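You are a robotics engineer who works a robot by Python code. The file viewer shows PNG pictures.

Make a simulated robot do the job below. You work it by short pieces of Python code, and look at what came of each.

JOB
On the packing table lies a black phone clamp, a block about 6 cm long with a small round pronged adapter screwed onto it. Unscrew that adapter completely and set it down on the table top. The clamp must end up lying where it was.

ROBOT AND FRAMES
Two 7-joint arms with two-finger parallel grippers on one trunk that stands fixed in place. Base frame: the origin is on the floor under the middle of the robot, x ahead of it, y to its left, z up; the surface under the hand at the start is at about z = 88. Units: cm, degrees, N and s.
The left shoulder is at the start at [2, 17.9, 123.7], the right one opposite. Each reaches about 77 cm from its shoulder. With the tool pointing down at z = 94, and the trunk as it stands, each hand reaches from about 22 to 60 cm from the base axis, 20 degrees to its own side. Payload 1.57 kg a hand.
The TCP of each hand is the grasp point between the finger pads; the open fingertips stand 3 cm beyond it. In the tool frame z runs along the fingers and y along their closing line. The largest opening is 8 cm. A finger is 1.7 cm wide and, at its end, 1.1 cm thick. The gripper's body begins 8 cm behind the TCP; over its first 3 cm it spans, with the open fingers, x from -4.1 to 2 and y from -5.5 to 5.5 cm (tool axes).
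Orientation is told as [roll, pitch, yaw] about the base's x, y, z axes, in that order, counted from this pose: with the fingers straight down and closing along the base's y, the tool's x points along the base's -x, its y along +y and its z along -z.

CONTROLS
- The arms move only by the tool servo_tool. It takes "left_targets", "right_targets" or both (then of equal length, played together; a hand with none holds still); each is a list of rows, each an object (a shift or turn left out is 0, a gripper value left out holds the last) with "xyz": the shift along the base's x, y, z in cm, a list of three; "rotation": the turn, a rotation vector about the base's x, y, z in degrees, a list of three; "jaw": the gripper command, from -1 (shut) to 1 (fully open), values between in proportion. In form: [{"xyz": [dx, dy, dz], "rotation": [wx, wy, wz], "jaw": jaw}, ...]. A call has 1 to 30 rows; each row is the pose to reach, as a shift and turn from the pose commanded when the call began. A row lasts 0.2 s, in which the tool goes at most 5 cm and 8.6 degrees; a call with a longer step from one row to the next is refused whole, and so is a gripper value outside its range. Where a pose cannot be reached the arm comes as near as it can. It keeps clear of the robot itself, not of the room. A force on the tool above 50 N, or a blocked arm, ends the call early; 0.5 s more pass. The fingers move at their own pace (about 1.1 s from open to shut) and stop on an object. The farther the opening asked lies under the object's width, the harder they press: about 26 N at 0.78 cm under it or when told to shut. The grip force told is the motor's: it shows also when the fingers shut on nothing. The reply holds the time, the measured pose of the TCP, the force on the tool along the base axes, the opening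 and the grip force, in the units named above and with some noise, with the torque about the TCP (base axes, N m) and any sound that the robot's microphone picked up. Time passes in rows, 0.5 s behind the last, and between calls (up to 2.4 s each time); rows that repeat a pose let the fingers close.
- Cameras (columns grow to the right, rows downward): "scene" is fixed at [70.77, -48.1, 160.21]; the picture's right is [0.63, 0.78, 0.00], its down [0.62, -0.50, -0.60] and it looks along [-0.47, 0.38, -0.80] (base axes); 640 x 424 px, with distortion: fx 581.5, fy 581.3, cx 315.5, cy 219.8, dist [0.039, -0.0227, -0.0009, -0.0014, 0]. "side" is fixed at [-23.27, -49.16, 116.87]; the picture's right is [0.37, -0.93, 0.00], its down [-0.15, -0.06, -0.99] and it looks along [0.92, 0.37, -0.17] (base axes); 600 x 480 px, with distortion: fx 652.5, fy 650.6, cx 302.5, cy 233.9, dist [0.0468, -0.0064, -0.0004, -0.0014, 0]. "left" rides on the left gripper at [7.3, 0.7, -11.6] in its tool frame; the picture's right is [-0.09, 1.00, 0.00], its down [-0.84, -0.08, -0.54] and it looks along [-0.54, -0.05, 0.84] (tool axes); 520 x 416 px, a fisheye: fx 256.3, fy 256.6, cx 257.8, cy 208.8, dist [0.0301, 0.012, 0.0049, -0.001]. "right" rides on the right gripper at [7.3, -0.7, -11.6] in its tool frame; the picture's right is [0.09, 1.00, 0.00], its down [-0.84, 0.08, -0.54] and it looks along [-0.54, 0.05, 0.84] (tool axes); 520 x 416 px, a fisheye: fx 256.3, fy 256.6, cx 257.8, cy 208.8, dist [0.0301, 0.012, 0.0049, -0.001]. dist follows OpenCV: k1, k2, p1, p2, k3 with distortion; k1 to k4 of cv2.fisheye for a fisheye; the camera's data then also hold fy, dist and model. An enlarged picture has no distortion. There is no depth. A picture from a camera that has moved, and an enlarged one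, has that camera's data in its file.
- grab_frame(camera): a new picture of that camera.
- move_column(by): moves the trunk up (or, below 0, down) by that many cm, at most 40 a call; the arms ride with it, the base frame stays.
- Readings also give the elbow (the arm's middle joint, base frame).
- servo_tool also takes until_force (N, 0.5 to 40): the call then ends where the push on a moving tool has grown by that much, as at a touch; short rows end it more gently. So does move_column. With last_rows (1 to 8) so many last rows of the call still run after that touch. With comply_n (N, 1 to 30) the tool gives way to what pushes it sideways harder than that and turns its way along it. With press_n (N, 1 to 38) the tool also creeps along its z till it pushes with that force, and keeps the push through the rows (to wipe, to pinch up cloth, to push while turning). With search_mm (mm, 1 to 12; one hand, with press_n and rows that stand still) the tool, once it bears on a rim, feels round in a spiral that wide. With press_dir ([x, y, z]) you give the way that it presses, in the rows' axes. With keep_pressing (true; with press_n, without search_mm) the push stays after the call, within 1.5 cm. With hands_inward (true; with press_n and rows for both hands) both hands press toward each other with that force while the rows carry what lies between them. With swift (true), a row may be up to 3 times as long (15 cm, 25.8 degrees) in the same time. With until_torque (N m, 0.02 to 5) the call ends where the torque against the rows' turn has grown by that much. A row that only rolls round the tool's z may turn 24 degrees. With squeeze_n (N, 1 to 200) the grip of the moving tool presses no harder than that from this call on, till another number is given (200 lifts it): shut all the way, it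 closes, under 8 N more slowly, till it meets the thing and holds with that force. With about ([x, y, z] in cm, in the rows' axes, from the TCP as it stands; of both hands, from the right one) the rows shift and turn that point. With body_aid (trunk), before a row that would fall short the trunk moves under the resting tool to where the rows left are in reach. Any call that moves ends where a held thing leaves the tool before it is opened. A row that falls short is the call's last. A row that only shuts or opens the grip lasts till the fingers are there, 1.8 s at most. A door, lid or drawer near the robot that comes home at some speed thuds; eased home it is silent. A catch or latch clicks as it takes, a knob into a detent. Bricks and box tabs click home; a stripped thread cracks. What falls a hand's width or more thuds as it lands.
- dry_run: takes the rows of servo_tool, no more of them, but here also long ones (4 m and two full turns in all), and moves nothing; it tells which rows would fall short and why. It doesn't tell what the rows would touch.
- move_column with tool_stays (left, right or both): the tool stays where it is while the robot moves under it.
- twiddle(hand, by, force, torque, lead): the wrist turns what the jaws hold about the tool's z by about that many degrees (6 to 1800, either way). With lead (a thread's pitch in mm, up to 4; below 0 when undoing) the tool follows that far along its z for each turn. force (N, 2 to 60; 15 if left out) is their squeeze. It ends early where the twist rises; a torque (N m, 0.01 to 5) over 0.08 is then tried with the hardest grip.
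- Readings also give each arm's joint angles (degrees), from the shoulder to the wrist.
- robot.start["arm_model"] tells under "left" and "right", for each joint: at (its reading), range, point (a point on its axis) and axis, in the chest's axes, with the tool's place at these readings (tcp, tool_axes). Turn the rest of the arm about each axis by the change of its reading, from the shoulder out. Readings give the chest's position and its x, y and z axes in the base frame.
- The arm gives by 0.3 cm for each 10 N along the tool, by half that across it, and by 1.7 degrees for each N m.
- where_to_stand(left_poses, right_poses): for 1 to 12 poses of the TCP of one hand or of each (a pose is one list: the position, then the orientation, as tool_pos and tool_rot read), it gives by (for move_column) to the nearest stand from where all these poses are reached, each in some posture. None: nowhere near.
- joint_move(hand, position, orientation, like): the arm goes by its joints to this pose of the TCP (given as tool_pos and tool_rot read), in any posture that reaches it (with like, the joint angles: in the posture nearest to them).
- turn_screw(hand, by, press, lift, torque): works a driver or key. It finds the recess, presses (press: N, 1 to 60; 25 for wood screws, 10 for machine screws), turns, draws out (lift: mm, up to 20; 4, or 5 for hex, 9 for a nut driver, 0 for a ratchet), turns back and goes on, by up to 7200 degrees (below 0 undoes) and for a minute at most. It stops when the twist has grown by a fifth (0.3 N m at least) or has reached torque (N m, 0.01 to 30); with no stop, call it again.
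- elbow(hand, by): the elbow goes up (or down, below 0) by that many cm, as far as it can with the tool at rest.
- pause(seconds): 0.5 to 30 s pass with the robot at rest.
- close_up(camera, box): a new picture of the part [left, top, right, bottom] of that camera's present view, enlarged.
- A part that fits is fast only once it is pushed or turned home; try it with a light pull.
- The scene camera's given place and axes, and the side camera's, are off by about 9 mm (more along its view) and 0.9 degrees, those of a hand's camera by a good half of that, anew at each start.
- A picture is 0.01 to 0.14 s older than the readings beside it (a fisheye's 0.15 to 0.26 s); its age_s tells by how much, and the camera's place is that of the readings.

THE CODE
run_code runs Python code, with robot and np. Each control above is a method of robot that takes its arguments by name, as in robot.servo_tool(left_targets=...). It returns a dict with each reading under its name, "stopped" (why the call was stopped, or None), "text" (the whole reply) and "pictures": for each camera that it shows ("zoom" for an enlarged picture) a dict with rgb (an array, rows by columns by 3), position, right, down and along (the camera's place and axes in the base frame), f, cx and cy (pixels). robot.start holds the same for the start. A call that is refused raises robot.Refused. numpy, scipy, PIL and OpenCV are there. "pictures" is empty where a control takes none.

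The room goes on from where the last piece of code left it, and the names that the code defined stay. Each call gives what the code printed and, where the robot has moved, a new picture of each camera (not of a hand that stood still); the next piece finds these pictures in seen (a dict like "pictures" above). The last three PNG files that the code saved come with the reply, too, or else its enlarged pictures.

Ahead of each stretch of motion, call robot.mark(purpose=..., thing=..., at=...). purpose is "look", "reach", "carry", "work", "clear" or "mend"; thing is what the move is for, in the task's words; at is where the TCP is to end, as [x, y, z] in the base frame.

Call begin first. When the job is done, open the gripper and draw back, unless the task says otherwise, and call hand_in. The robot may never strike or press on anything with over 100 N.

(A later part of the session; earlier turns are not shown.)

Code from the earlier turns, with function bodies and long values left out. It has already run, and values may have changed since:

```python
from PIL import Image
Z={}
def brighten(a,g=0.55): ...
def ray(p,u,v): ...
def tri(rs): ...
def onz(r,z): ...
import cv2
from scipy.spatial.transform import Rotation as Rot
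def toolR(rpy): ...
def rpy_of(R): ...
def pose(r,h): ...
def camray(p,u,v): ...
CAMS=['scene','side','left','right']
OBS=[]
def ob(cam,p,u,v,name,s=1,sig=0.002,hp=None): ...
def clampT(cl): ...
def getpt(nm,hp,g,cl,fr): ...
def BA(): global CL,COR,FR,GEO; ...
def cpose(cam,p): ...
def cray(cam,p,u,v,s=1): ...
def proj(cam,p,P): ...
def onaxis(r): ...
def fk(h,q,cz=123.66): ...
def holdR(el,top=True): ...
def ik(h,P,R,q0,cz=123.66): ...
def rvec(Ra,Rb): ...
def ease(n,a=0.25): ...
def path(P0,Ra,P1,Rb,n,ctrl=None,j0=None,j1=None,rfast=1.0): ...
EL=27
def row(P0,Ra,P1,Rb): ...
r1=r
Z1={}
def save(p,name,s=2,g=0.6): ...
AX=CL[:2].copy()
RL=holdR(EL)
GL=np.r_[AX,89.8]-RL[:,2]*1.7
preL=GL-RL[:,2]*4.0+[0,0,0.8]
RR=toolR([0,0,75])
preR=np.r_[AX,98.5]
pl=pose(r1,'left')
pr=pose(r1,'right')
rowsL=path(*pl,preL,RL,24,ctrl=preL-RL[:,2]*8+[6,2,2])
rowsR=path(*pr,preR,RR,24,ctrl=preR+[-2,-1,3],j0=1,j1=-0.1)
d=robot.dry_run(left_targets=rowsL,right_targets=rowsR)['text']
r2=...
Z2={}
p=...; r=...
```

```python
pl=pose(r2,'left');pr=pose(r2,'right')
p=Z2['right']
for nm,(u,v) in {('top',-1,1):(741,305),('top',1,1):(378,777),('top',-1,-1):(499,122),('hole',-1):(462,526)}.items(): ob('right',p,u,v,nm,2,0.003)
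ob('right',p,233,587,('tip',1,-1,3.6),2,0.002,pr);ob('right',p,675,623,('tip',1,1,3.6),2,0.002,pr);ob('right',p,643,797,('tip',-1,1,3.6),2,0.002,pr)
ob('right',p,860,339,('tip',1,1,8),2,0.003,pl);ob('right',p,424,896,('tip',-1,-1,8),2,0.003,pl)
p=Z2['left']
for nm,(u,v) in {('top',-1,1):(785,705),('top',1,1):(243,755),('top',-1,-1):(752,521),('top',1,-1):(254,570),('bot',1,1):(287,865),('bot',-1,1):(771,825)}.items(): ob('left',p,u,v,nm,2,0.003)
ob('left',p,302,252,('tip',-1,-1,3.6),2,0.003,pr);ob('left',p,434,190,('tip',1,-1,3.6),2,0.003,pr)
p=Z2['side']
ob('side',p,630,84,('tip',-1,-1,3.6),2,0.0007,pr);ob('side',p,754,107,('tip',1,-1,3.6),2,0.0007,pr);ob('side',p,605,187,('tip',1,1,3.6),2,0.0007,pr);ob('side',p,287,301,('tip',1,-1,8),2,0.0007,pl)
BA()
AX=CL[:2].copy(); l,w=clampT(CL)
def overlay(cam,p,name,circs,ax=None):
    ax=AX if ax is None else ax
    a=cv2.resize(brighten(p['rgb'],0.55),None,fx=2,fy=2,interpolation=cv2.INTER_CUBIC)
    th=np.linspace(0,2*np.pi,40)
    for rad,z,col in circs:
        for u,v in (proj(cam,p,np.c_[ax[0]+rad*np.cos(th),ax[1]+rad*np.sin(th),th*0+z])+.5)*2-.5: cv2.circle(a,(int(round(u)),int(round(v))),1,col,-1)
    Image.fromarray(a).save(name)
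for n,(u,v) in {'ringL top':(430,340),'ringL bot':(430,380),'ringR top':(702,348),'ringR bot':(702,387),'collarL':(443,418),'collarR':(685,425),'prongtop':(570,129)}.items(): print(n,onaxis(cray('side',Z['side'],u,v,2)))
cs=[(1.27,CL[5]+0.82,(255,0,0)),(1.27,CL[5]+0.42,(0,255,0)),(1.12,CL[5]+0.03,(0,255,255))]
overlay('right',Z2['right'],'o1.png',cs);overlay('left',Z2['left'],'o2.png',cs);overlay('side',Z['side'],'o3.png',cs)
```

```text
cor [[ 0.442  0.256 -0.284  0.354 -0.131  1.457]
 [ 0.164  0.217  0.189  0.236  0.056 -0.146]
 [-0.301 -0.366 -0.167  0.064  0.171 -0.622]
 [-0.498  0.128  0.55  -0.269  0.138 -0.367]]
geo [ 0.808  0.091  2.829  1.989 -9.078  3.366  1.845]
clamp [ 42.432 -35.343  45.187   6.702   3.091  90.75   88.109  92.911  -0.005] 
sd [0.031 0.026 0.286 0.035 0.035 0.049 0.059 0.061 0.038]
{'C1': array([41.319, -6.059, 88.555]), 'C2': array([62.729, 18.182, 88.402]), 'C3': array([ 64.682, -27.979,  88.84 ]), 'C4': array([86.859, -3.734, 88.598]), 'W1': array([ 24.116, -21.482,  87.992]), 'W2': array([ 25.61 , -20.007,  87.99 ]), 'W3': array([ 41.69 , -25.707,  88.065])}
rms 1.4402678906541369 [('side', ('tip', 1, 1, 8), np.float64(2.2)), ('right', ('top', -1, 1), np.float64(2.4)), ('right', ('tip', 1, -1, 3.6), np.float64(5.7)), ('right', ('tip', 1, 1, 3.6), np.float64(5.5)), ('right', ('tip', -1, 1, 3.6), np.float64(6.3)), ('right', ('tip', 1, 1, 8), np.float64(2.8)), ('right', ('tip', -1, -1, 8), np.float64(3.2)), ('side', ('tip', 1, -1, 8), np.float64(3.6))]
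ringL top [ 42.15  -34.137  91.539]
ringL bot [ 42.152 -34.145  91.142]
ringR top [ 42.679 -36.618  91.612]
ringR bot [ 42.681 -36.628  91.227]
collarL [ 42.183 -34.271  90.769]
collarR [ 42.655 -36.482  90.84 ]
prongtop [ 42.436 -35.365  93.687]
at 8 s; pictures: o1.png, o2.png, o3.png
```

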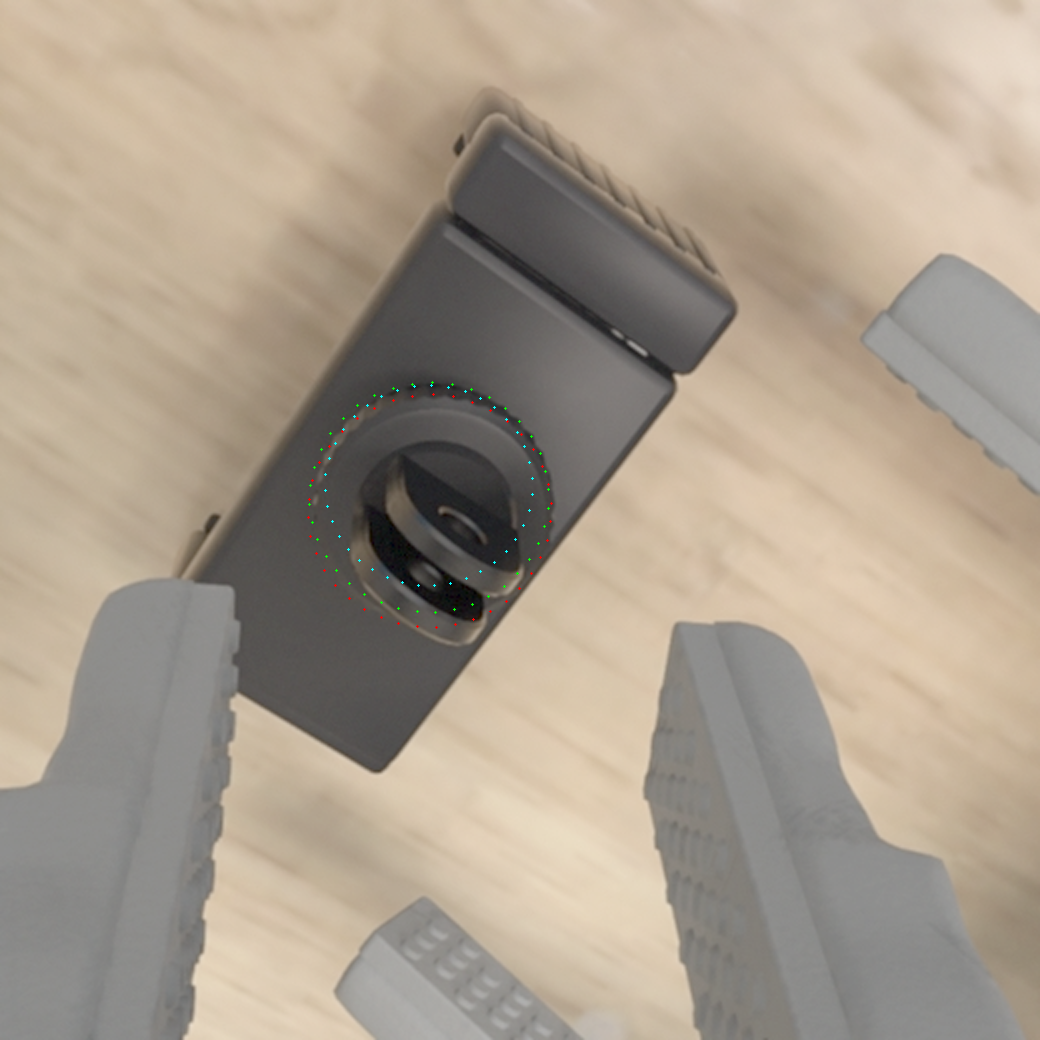

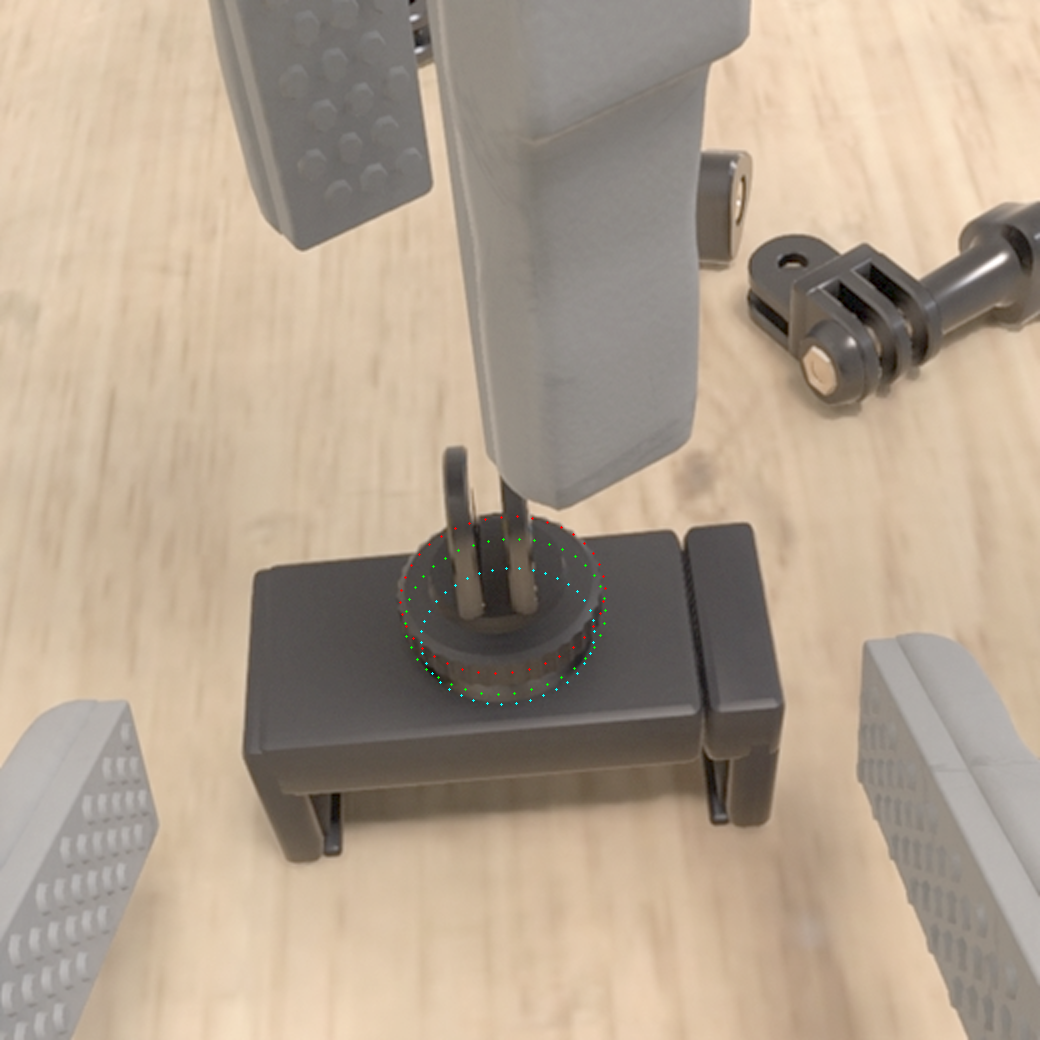

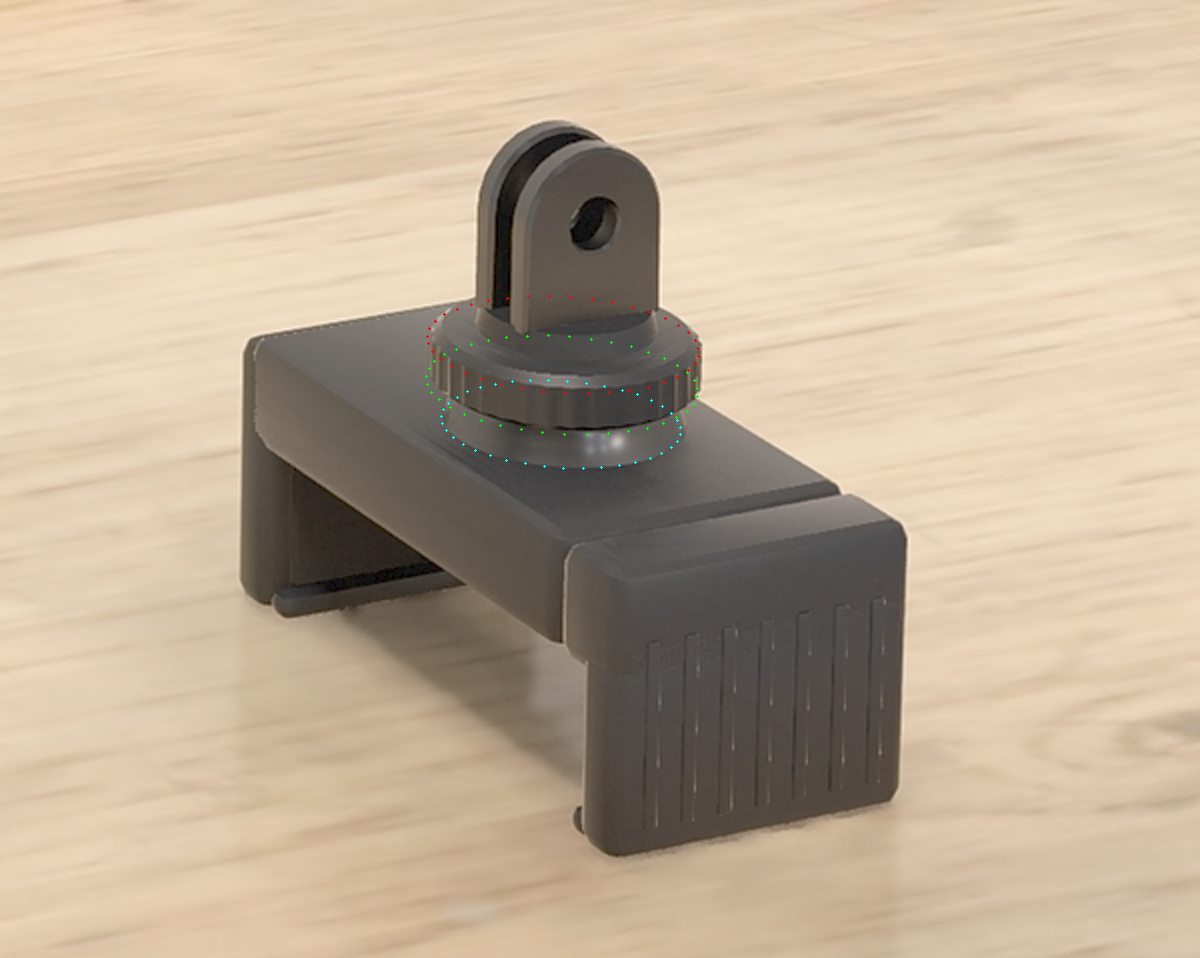

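```python
keep=[o for o in OBS if not(not isinstance(o[4],str) and o[4][0]=='tip' and o[4][3]==3.6)]
ex=[o for o in OBS if (not isinstance(o[4],str) and o[4][0]=='tip' and o[4][3]==3.6)]
OBS[:]=keep; BA(); AX=CL[:2].copy(); l,w=clampT(CL)
def oray(o):
    i=CAMS.index(o[0]); return o[1]+o[2]@COR[i,3:], o[2]@Rot.from_rotvec(COR[i,:3]).as_matrix()@o[3]
for nm in set(o[4] for o in ex):
    rs=[oray(o) for o in ex if o[4]==nm]
    if len(rs)>1:
        x,e=tri(rs); print(nm,x,e,pr[1].T@(x-pr[0]))
print(onaxis(cray('side',Z['side'],566,344,2)),onaxis(cray('side',Z['side'],566,384,2)))
print(robot.grab_frame(camera='scene')['text'])
```

```text
cor [[ 0.596  0.278 -0.28   0.324  0.045  1.553]
 [ 0.155  0.044  0.204  0.405  0.046 -0.013]
 [-0.165 -0.351 -0.249  0.058  0.191 -0.58 ]
 [-0.499  0.222  0.558 -0.277  0.155 -0.305]]
geo [ 0.813  0.08   2.86   1.958 -9.041  3.361  1.842]
clamp [ 42.407 -35.306  45.155   6.677   3.083  90.794  88.161  92.939   0.001] 
sd [0.032 0.028 0.288 0.035 0.034 0.054 0.065 0.065 0.038]
{'C1': array([41.268, -6.057, 88.604]), 'C2': array([62.628, 18.207, 88.407]), 'C3': array([ 64.664, -27.865,  88.847]), 'C4': array([86.529, -3.675, 88.675]), 'W1': array([ 24.123, -21.468,  88.04 ]), 'W2': array([ 25.617, -19.993,  88.033]), 'W3': array([ 41.661, -25.682,  88.136])}
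rms 0.9168103537925308 [('right', ('top', -1, 1), np.float64(2.3)), ('right', ('tip', 1, 1, 8), np.float64(2.5)), ('right', ('tip', -1, -1, 8), np.float64(2.9)), ('side', ('tip', 1, -1, 8), np.float64(3.0))]
('tip', 1, -1, 3.6) [ 43.97 -36.5   95.63] [0.05, 0.11, 0.08] [ 0.731 -1.723  2.715]
('tip', 1, 1, 3.6) [ 40.32 -35.53  95.6 ] [0.02, 0.02] [0.738 2.054 2.745]
('tip', -1, -1, 3.6) [ 44.46 -34.94  95.59] [0.09, 0.09] [-0.903 -1.792  2.744]
[ 42.408 -35.312  91.6  ] [ 42.41  -35.321  91.204]
taken
at 8 s; pictures: none, as the robot has not moved
```

```python
CL0=CL.copy()
RL=holdR(EL); GL=np.r_[AX,89.92]-RL[:,2]*1.7
robot.mark(purpose='reach',thing='phone clamp',at=[float(x) for x in GL])
rows=path(*pl,GL,RL,7,j1=1)
rows.append({**rows[-1],'jaw':-1})
r=robot.servo_tool(left_targets=rows);print(r['text']);r3=r;print(GL)
Z3={}
for cam,box in [('right',[205,95,335,225]),('left',[180,70,340,230]),('side',[355,315,455,420])]:
    p=robot.close_up(camera=cam,box=box)['pictures']['zoom']; Z3[cam]=p
    overlay(cam,p,f'z3{cam}.png',[(1.26,91.6,(255,0,0)),(1.26,91.2,(0,255,0))])
```

```text
t: 10.5
left_tool_pos: [41.46, -34.13, 90.9]
left_tool_rot: [0.1, 62.9, 135.1]
left_force: [1.1, -0.5, -0.1]
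left_ft_torque: [0.01, -0.01, 0.0]
left_finger_gap: 6.74
left_grip_force: 25.4
left_joint angles: [72.9, -18.5, -88.4, 76.5, -161.8, 56.3, 65.8]
left_elbow: [27.39, 5.7, 100.11]
right_tool_pos: [42.5, -35.32, 98.37]
right_tool_rot: [0.0, 0.4, 75.0]
right_force: [0.8, 0.9, 0.6]
right_ft_torque: [0.0, -0.02, -0.01]
right_finger_gap: 3.6
right_grip_force: 0.0
right_joint angles: [-41.2, 126.5, 38.9, 83.5, 117.3, -85.6, -58.6]
right_elbow: [16.16, -40.39, 120.02]
left joints allow a turn about the tool's z of: [270.0, -110.0]
trunk travel left (down, up): [-13.0, 44.0]
chest position: [0.01, 0.08, 107.63]
chest axes: [[1.0, 0.0, 0.0], [0.0, 1.0, 0.0], [0.0, 0.0, 1.0]]
[ 41.333 -34.237  90.692]
at 11 s; pictures: scene, left, side, z3right.png, z3left.png, z3side.png
```

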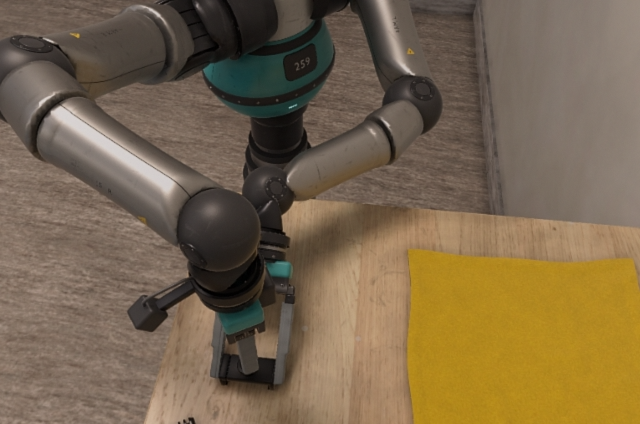

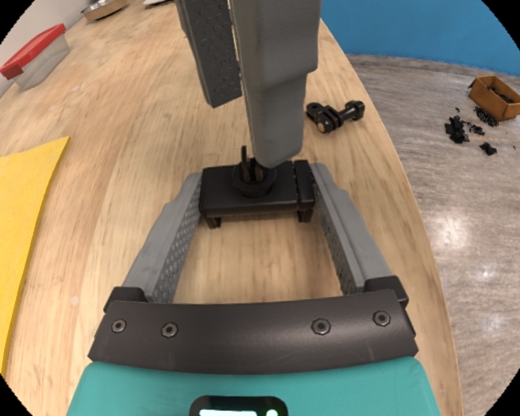

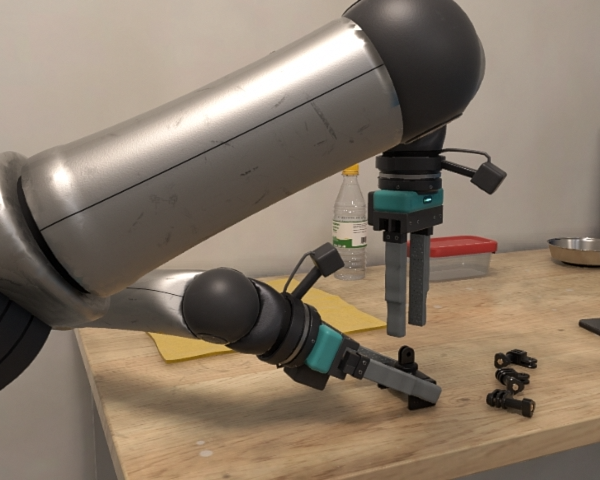

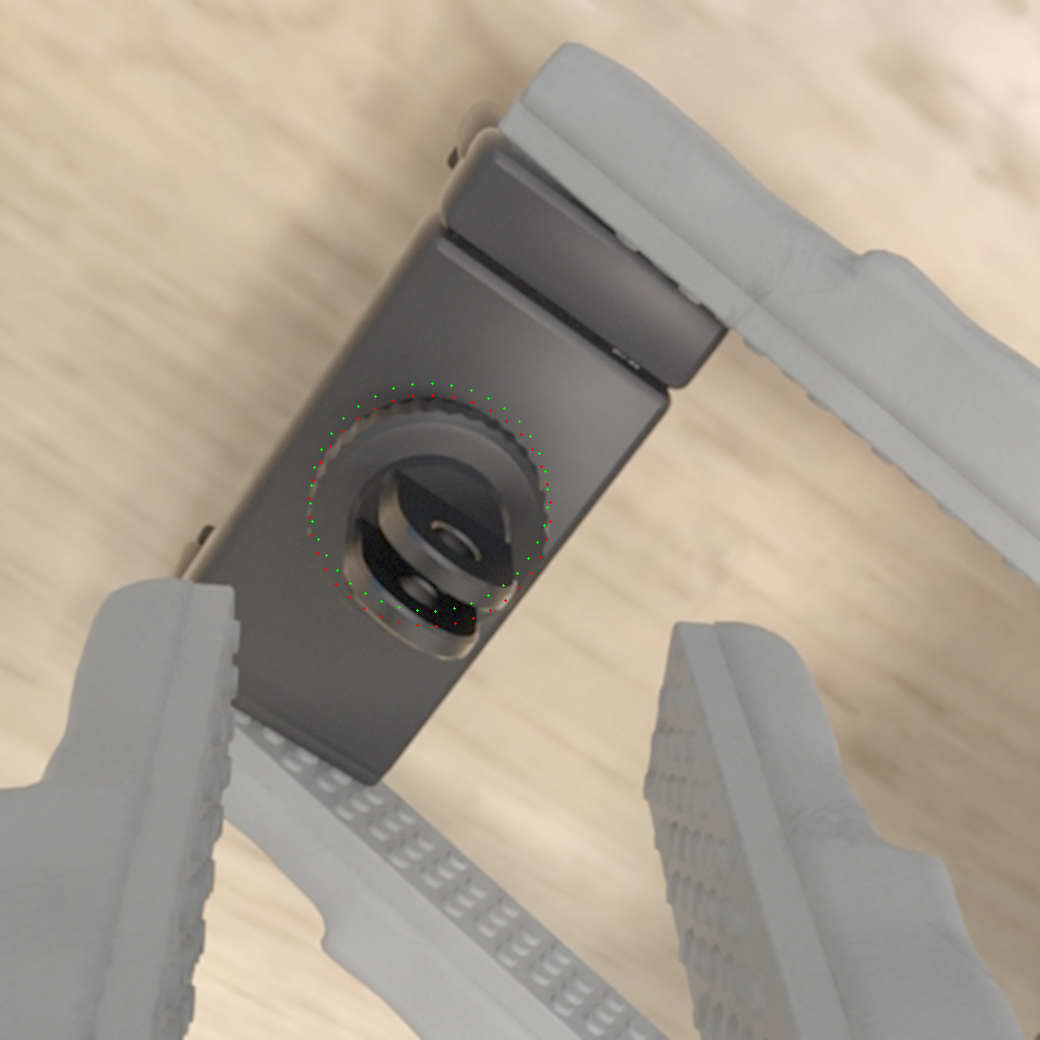

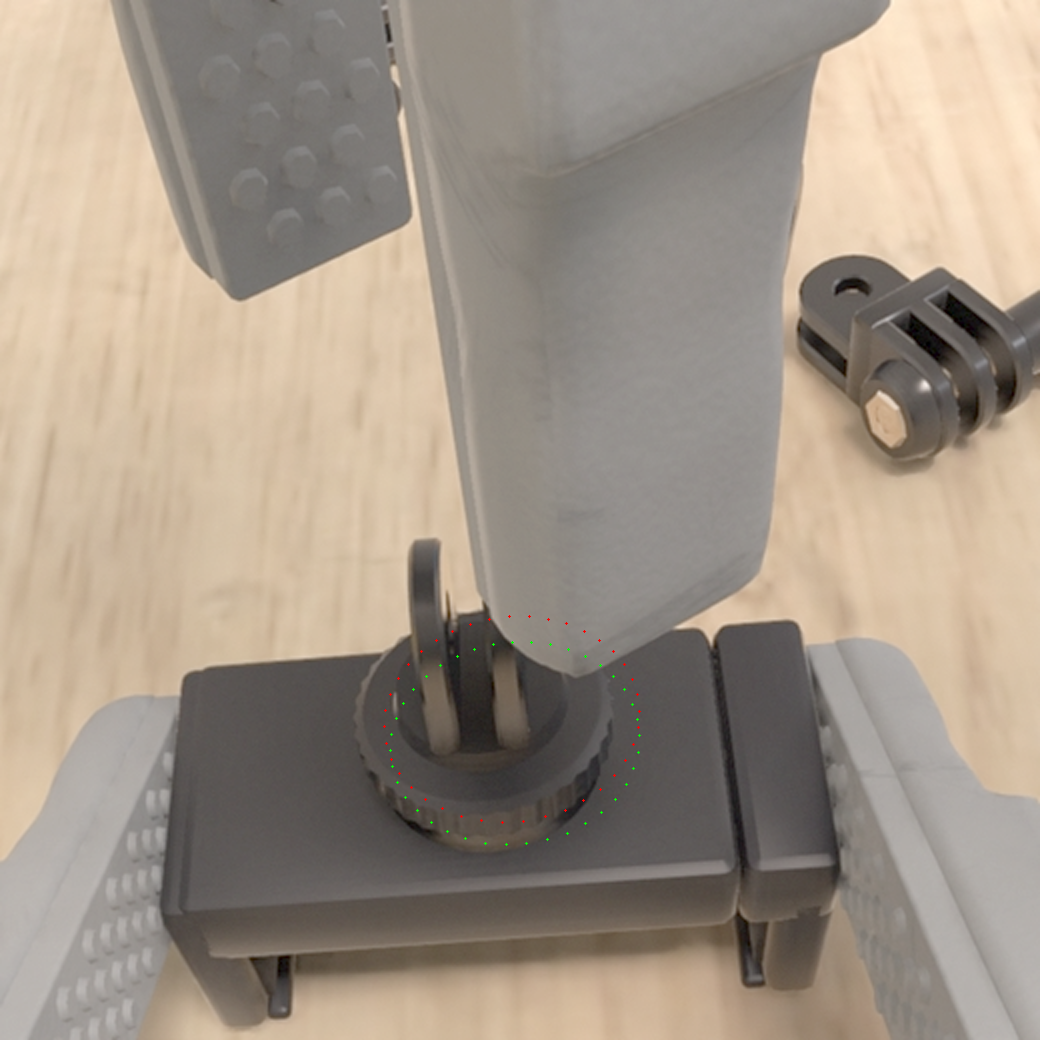

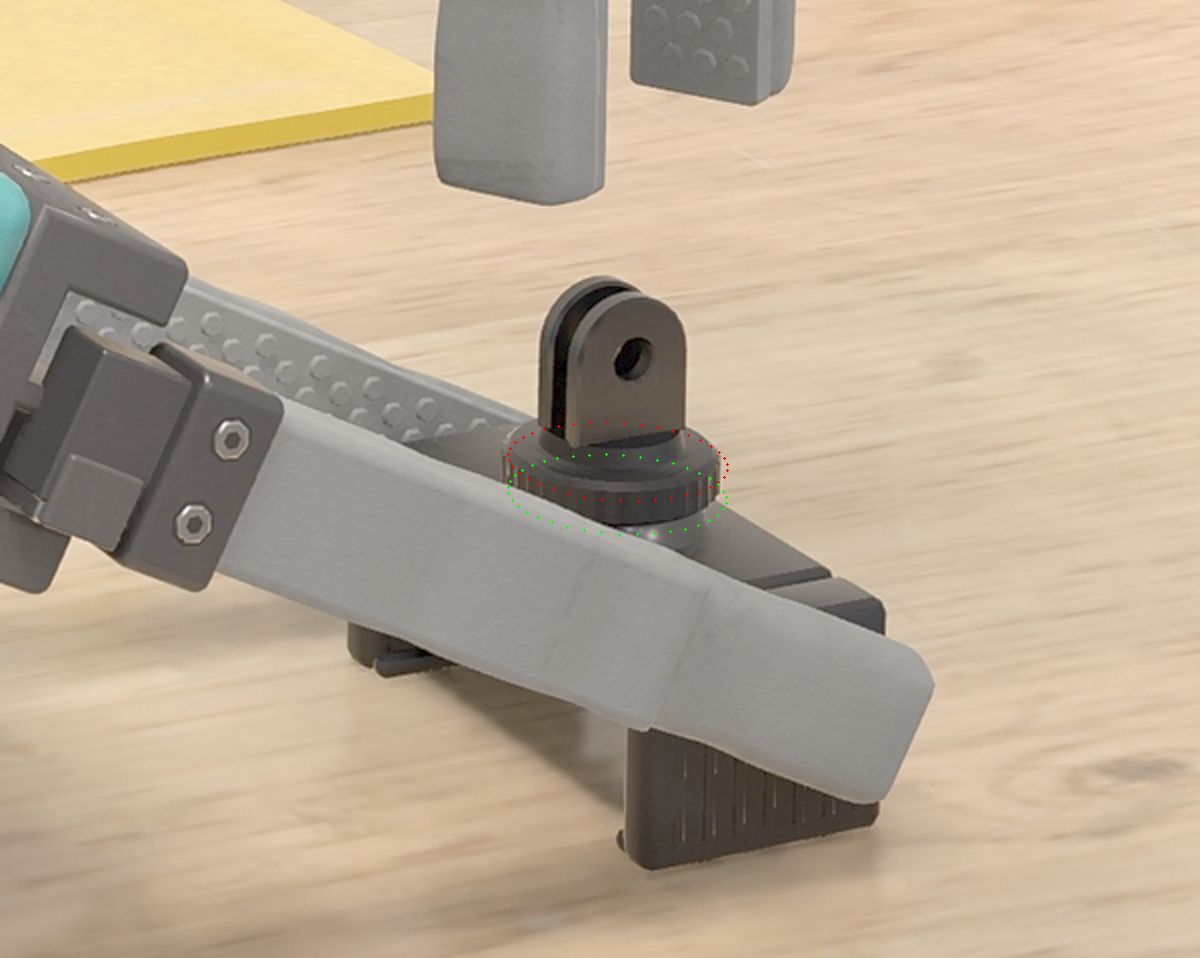

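```python
AX=CL0[:2]+l[:2]*0.17
GR=np.array([42.58,-35.23,93.85])
robot.mark(purpose='reach',thing='pronged adapter',at=[float(x) for x in GR])
r=robot.servo_tool(right_targets=path(preR,RR,GR,RR,8),until_force=4);print(r['text']);r4=r
def views(tag,zr=None):
    D={}
    for cam,box in [('right',[205,115,335,245]),('left',[180,90,340,250]),('side',[365,330,450,415])]:
        p=robot.close_up(camera=cam,box=box)['pictures']['zoom']; D[cam]=p; save(p,f'{tag}{cam}.png',g=0.55)
    return D
Z4=views('z4')
```

```text
t: 12.9
left_tool_pos: [41.46, -34.13, 90.9]
left_tool_rot: [0.1, 62.9, 135.1]
left_force: [0.3, -0.4, 0.3]
left_ft_torque: [-0.02, 0.01, 0.01]
left_finger_gap: 6.74
left_grip_force: 25.8
left_joint angles: [72.9, -18.5, -88.4, 76.5, -161.8, 56.3, 65.7]
left_elbow: [27.39, 5.7, 100.11]
right_tool_pos: [42.5, -35.23, 93.85]
right_tool_rot: [0.2, 0.3, 74.8]
right_force: [0.0, 0.0, 1.0]
right_ft_torque: [0.0, -0.01, 0.0]
right_finger_gap: 3.6
right_grip_force: 0.0
right_joint angles: [-45.4, 125.2, 37.4, 86.3, 115.0, -79.3, -57.3]
right_elbow: [16.63, -40.72, 118.55]
right joints allow a turn about the tool's z of: [240.0, -120.0]
trunk travel left (down, up): [-13.0, 44.0]
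chest position: [0.01, 0.08, 107.63]
chest axes: [[1.0, 0.0, 0.0], [0.0, 1.0, 0.0001], [0.0, -0.0001, 1.0]]
at 13 s; pictures: scene, right, side, z4right.png, z4left.png, z4side.png
```

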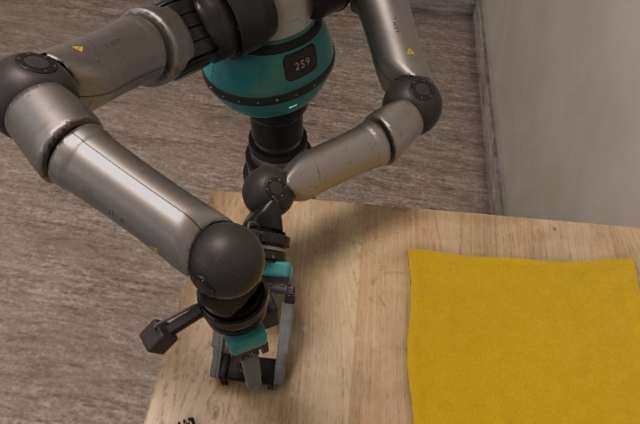

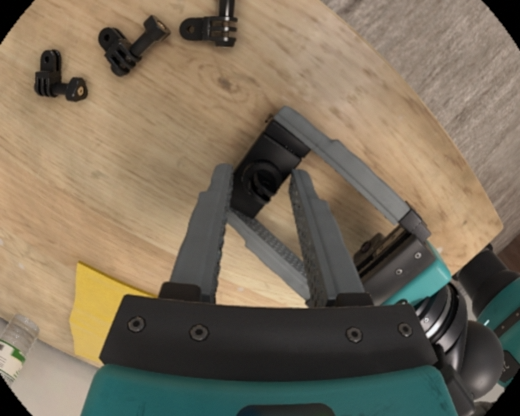

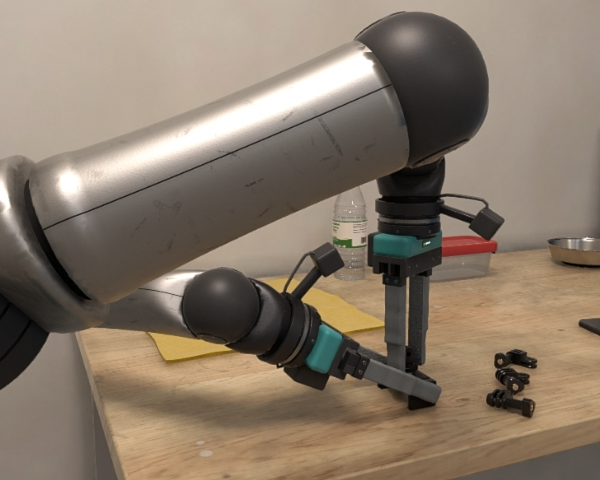

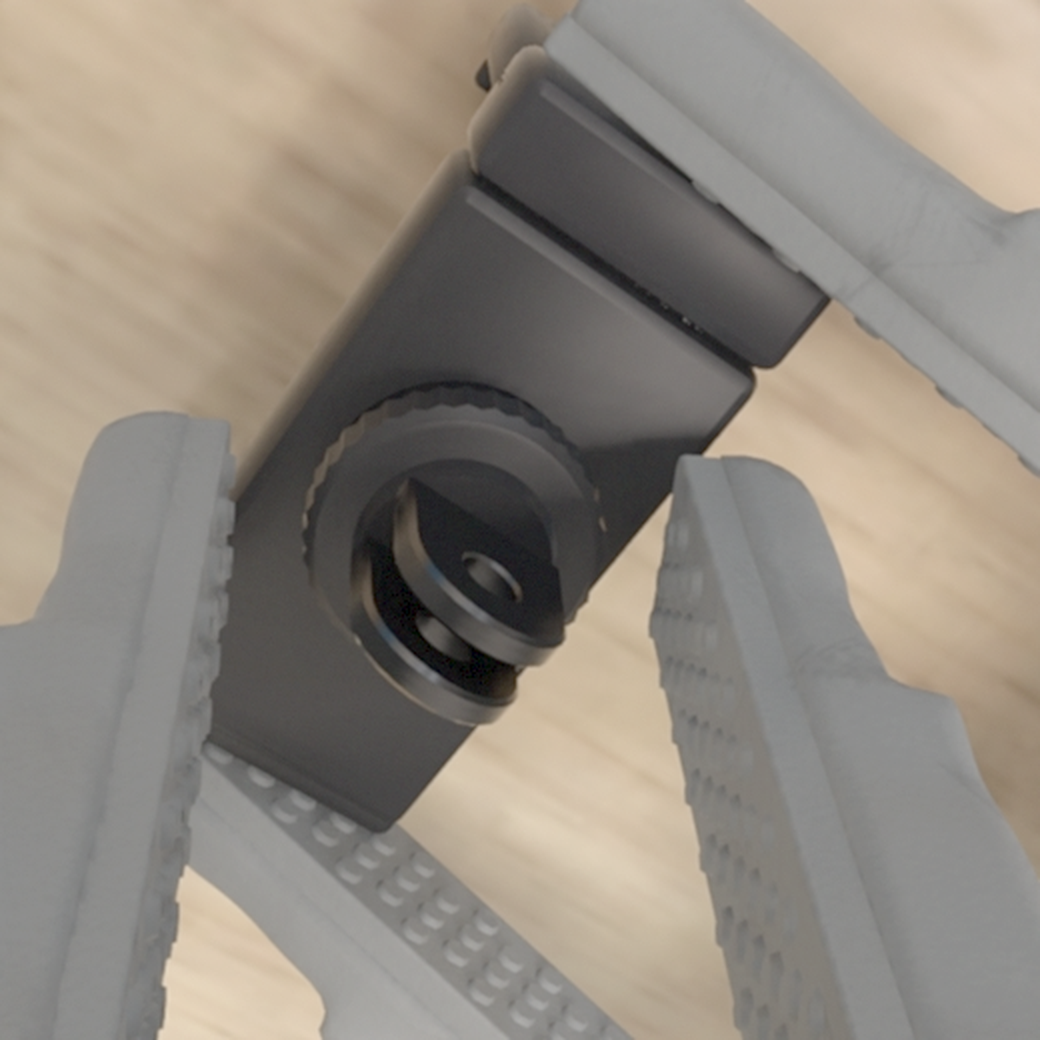

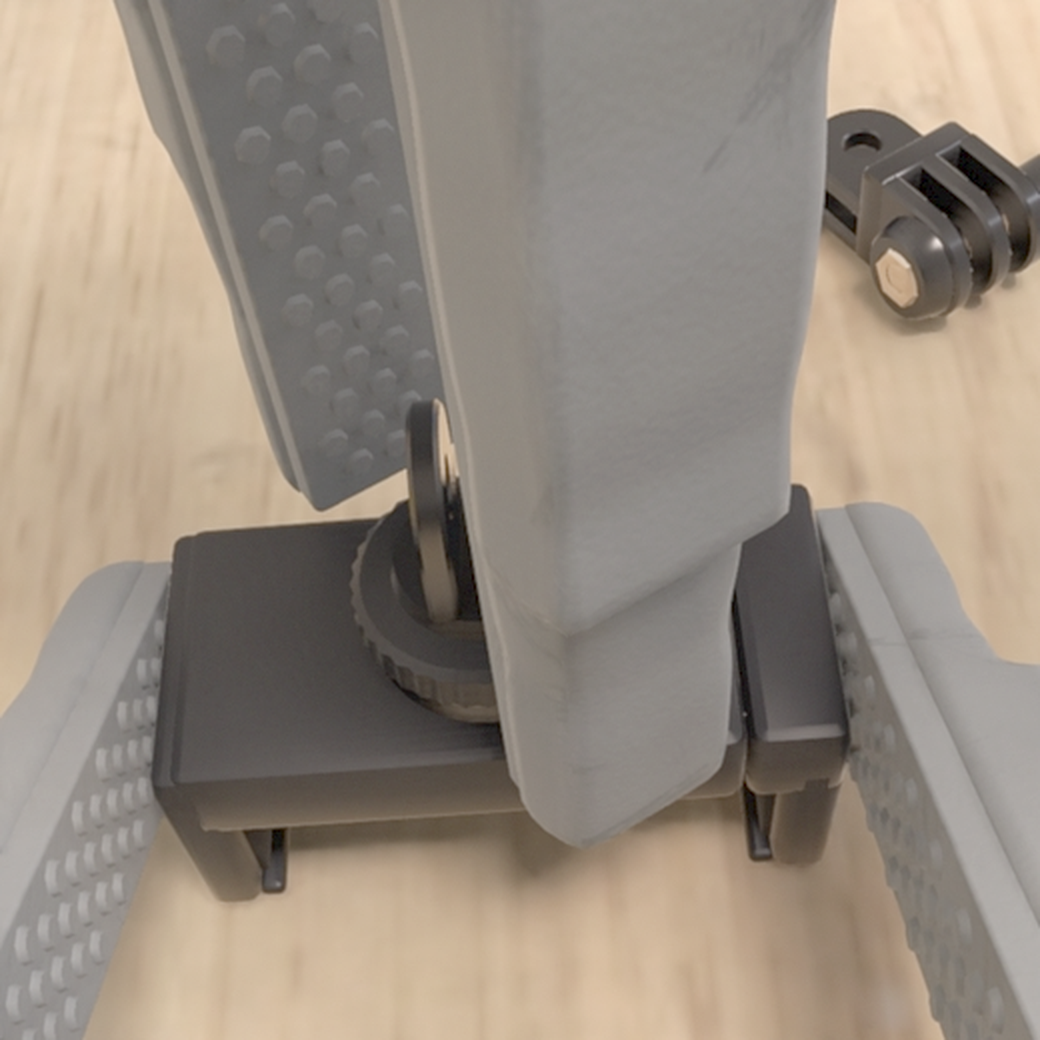

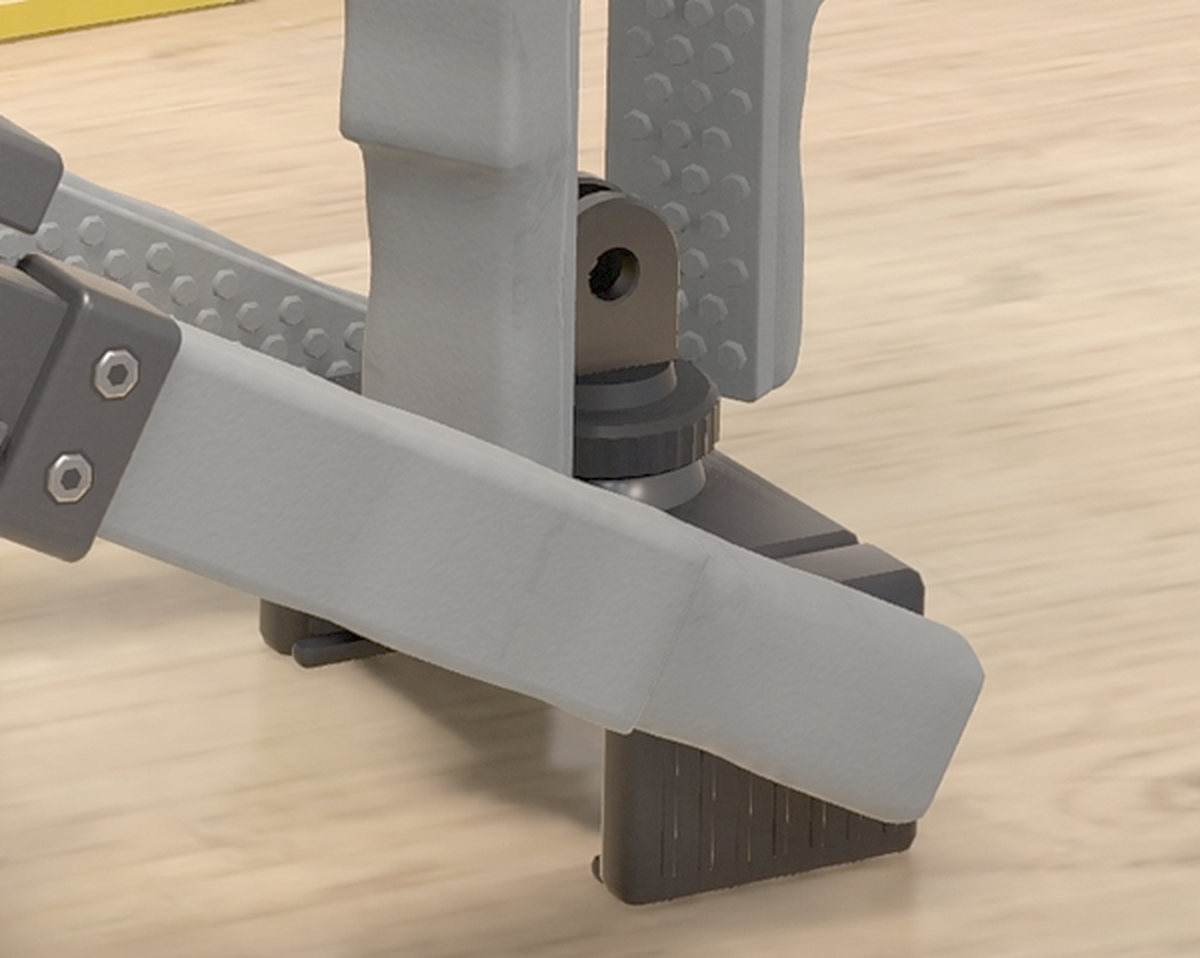

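```python
print(tri([cray('side',Z4['side'],754,401,2),cray('right',Z4['right'],229,421,2)]))
robot.mark(purpose='work',thing='pronged adapter',at=[float(x) for x in GR])
r=robot.twiddle(hand='right',by=-90,force=25,torque=0.6,lead=-1.27);print(r['text']);r5=r
Z5=views('z5')
```

```text
(array([ 44.08, -36.51,  91.16]), [0.01, 0.01])
t: 16.9
left_tool_pos: [41.46, -34.13, 90.9]
left_tool_rot: [0.1, 62.9, 135.1]
left_force: [-0.3, -0.4, 0.2]
left_mean force: [0.31, 0.08, 0.1]
left_ft_torque: [-0.03, -0.02, 0.01]
left_finger_gap: 6.74
left_grip_force: 25.7
left_joint angles: [73.0, -18.5, -88.3, 76.6, -161.6, 56.4, 65.7]
left_elbow: [27.39, 5.7, 100.11]
right_tool_pos: [42.45, -35.22, 93.87]
right_tool_rot: [0.1, 0.3, 164.9]
right_force: [-0.2, -0.2, 0.5]
right_mean force: [0.2, -0.07, 0.03]
right_ft_torque: [0.02, -0.02, -0.01]
right_finger_gap: 3.77
right_grip_force: 0.2
right_joint angles: [-48.0, 122.9, 42.9, 86.7, 111.8, -81.9, -145.9]
right_elbow: [16.35, -41.62, 117.85]
trunk travel left (down, up): [-13.0, 44.0]
chest position: [-0.05, -0.0, 107.53]
chest axes: [[1.0, 0.0, 0.0], [0.0, 1.0, 0.0001], [0.0, -0.0001, 1.0]]
fingers rolled: -90.0
strokes: 2
at 17 s; pictures: scene, right, side, z5right.png, z5left.png, z5side.png
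```

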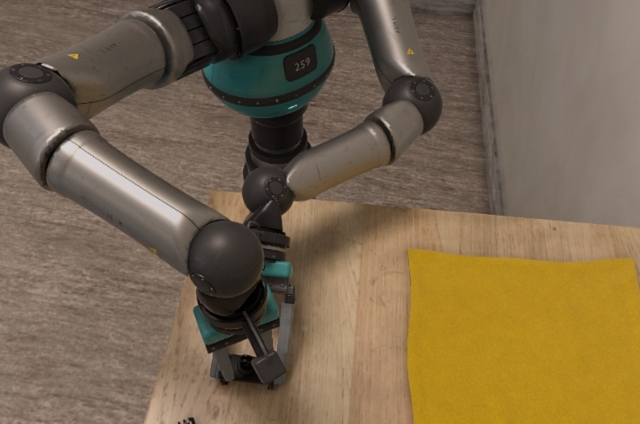

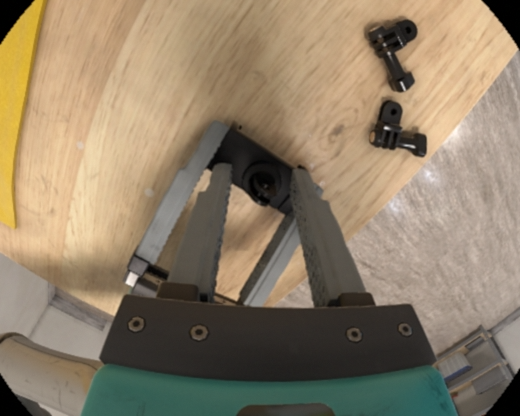

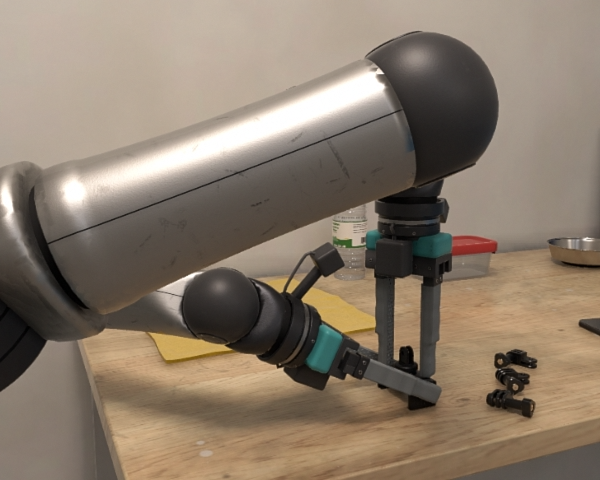

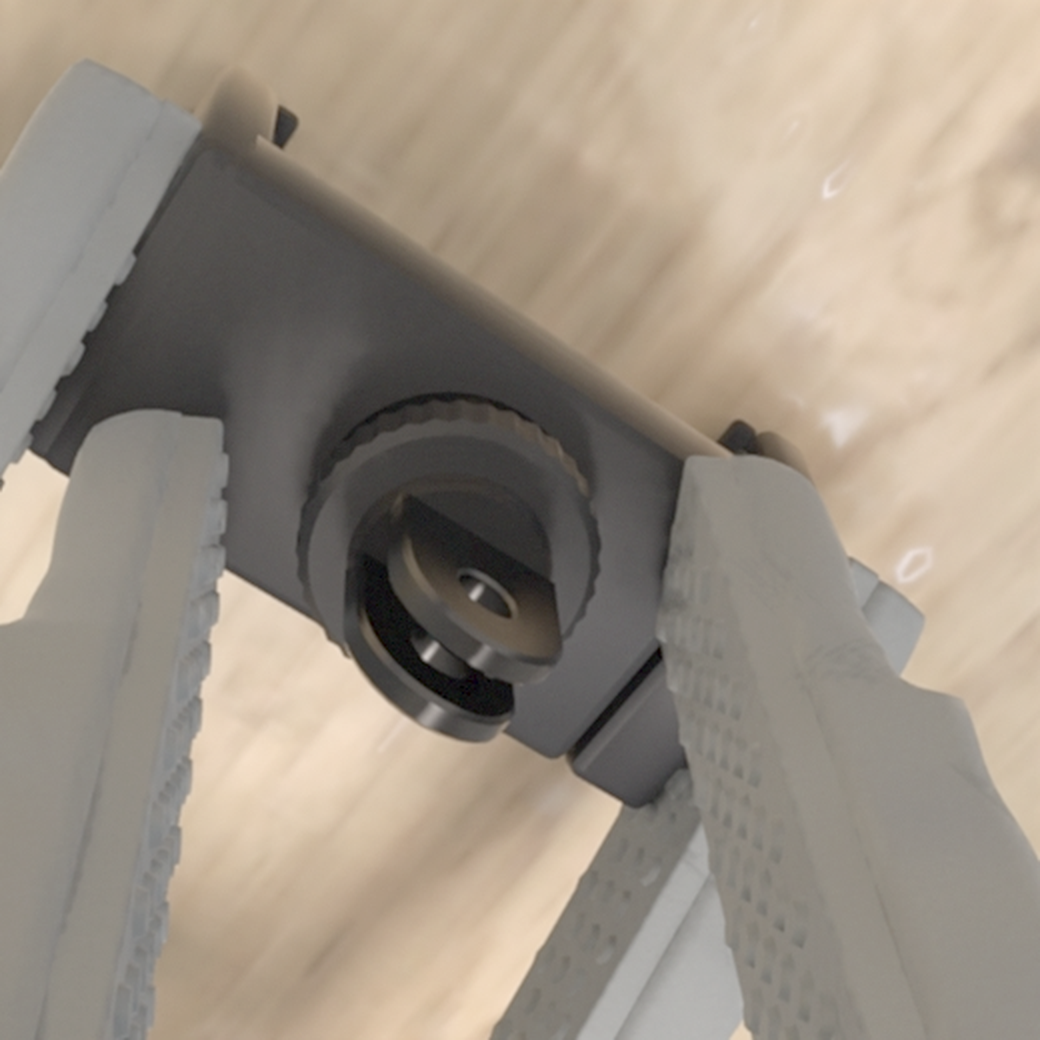

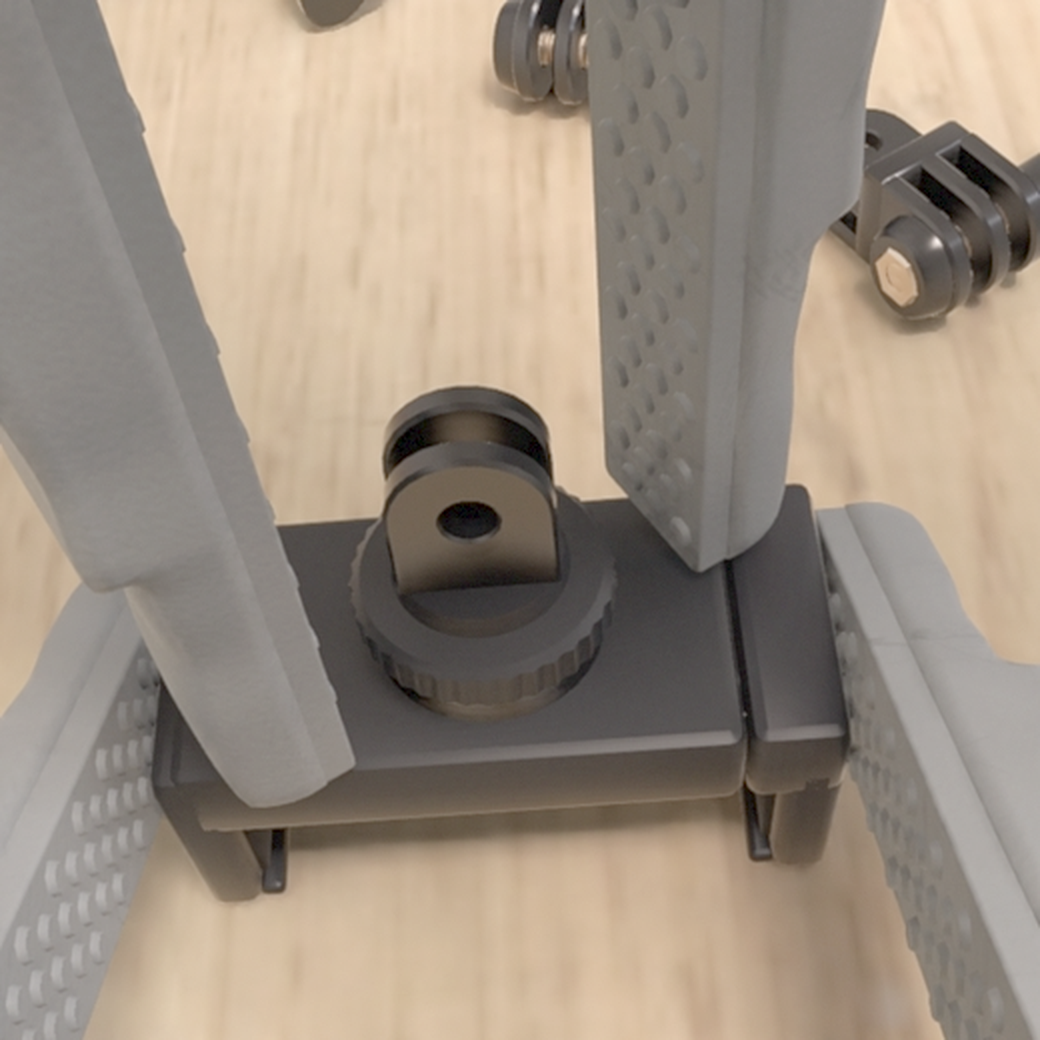

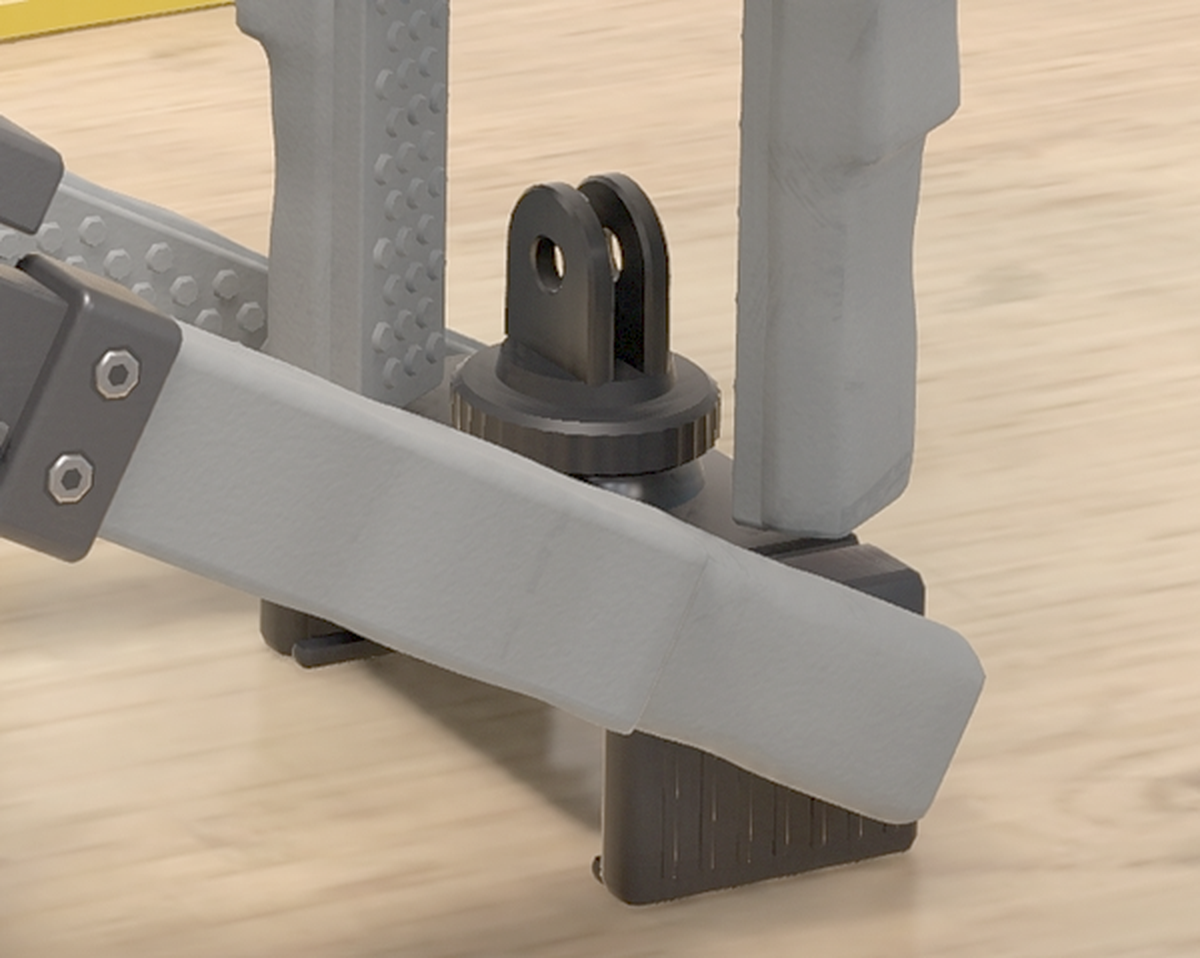

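```python
r=robot.twiddle(hand='right',by=-720,force=20,lead=-1.27);print(r['text']);r6=r
Z6=views('z6')
```

```text
t: 65.0
left_tool_pos: [41.42, -34.21, 91.63]
left_tool_rot: [0.1, 63.4, 135.1]
left_force: [-1.2, 1.6, -0.9]
left_ft_torque: [0.0, -0.02, 0.01]
left_finger_gap: 6.73
left_grip_force: 26.4
left_joint angles: [73.6, -18.6, -87.6, 77.2, -161.5, 57.2, 65.6]
left_elbow: [27.71, 6.0, 99.95]
right_tool_pos: [42.72, -35.21, 94.61]
right_tool_rot: [0.7, -0.9, -165.6]
right_force: [1.5, -1.2, 0.6]
right_ft_torque: [-0.02, -0.02, -0.02]
right_finger_gap: 2.39
right_grip_force: 17.2
right_joint angles: [-66.3, 118.1, 72.0, 84.9, 100.3, -95.1, -172.8]
right_elbow: [17.33, -42.23, 113.28]
trunk travel left (down, up): [-12.9, 44.1]
chest position: [-0.05, 0.01, 107.49]
chest axes: [[1.0, 0.0, 0.0], [0.0, 1.0, 0.0], [0.0, 0.0, 1.0]]
fingers rolled: -373.0
strokes: 6
stopped: the arm has no room for the strokes
at 65 s; pictures: scene, right, left, side, z6right.png, z6left.png, z6side.png
```

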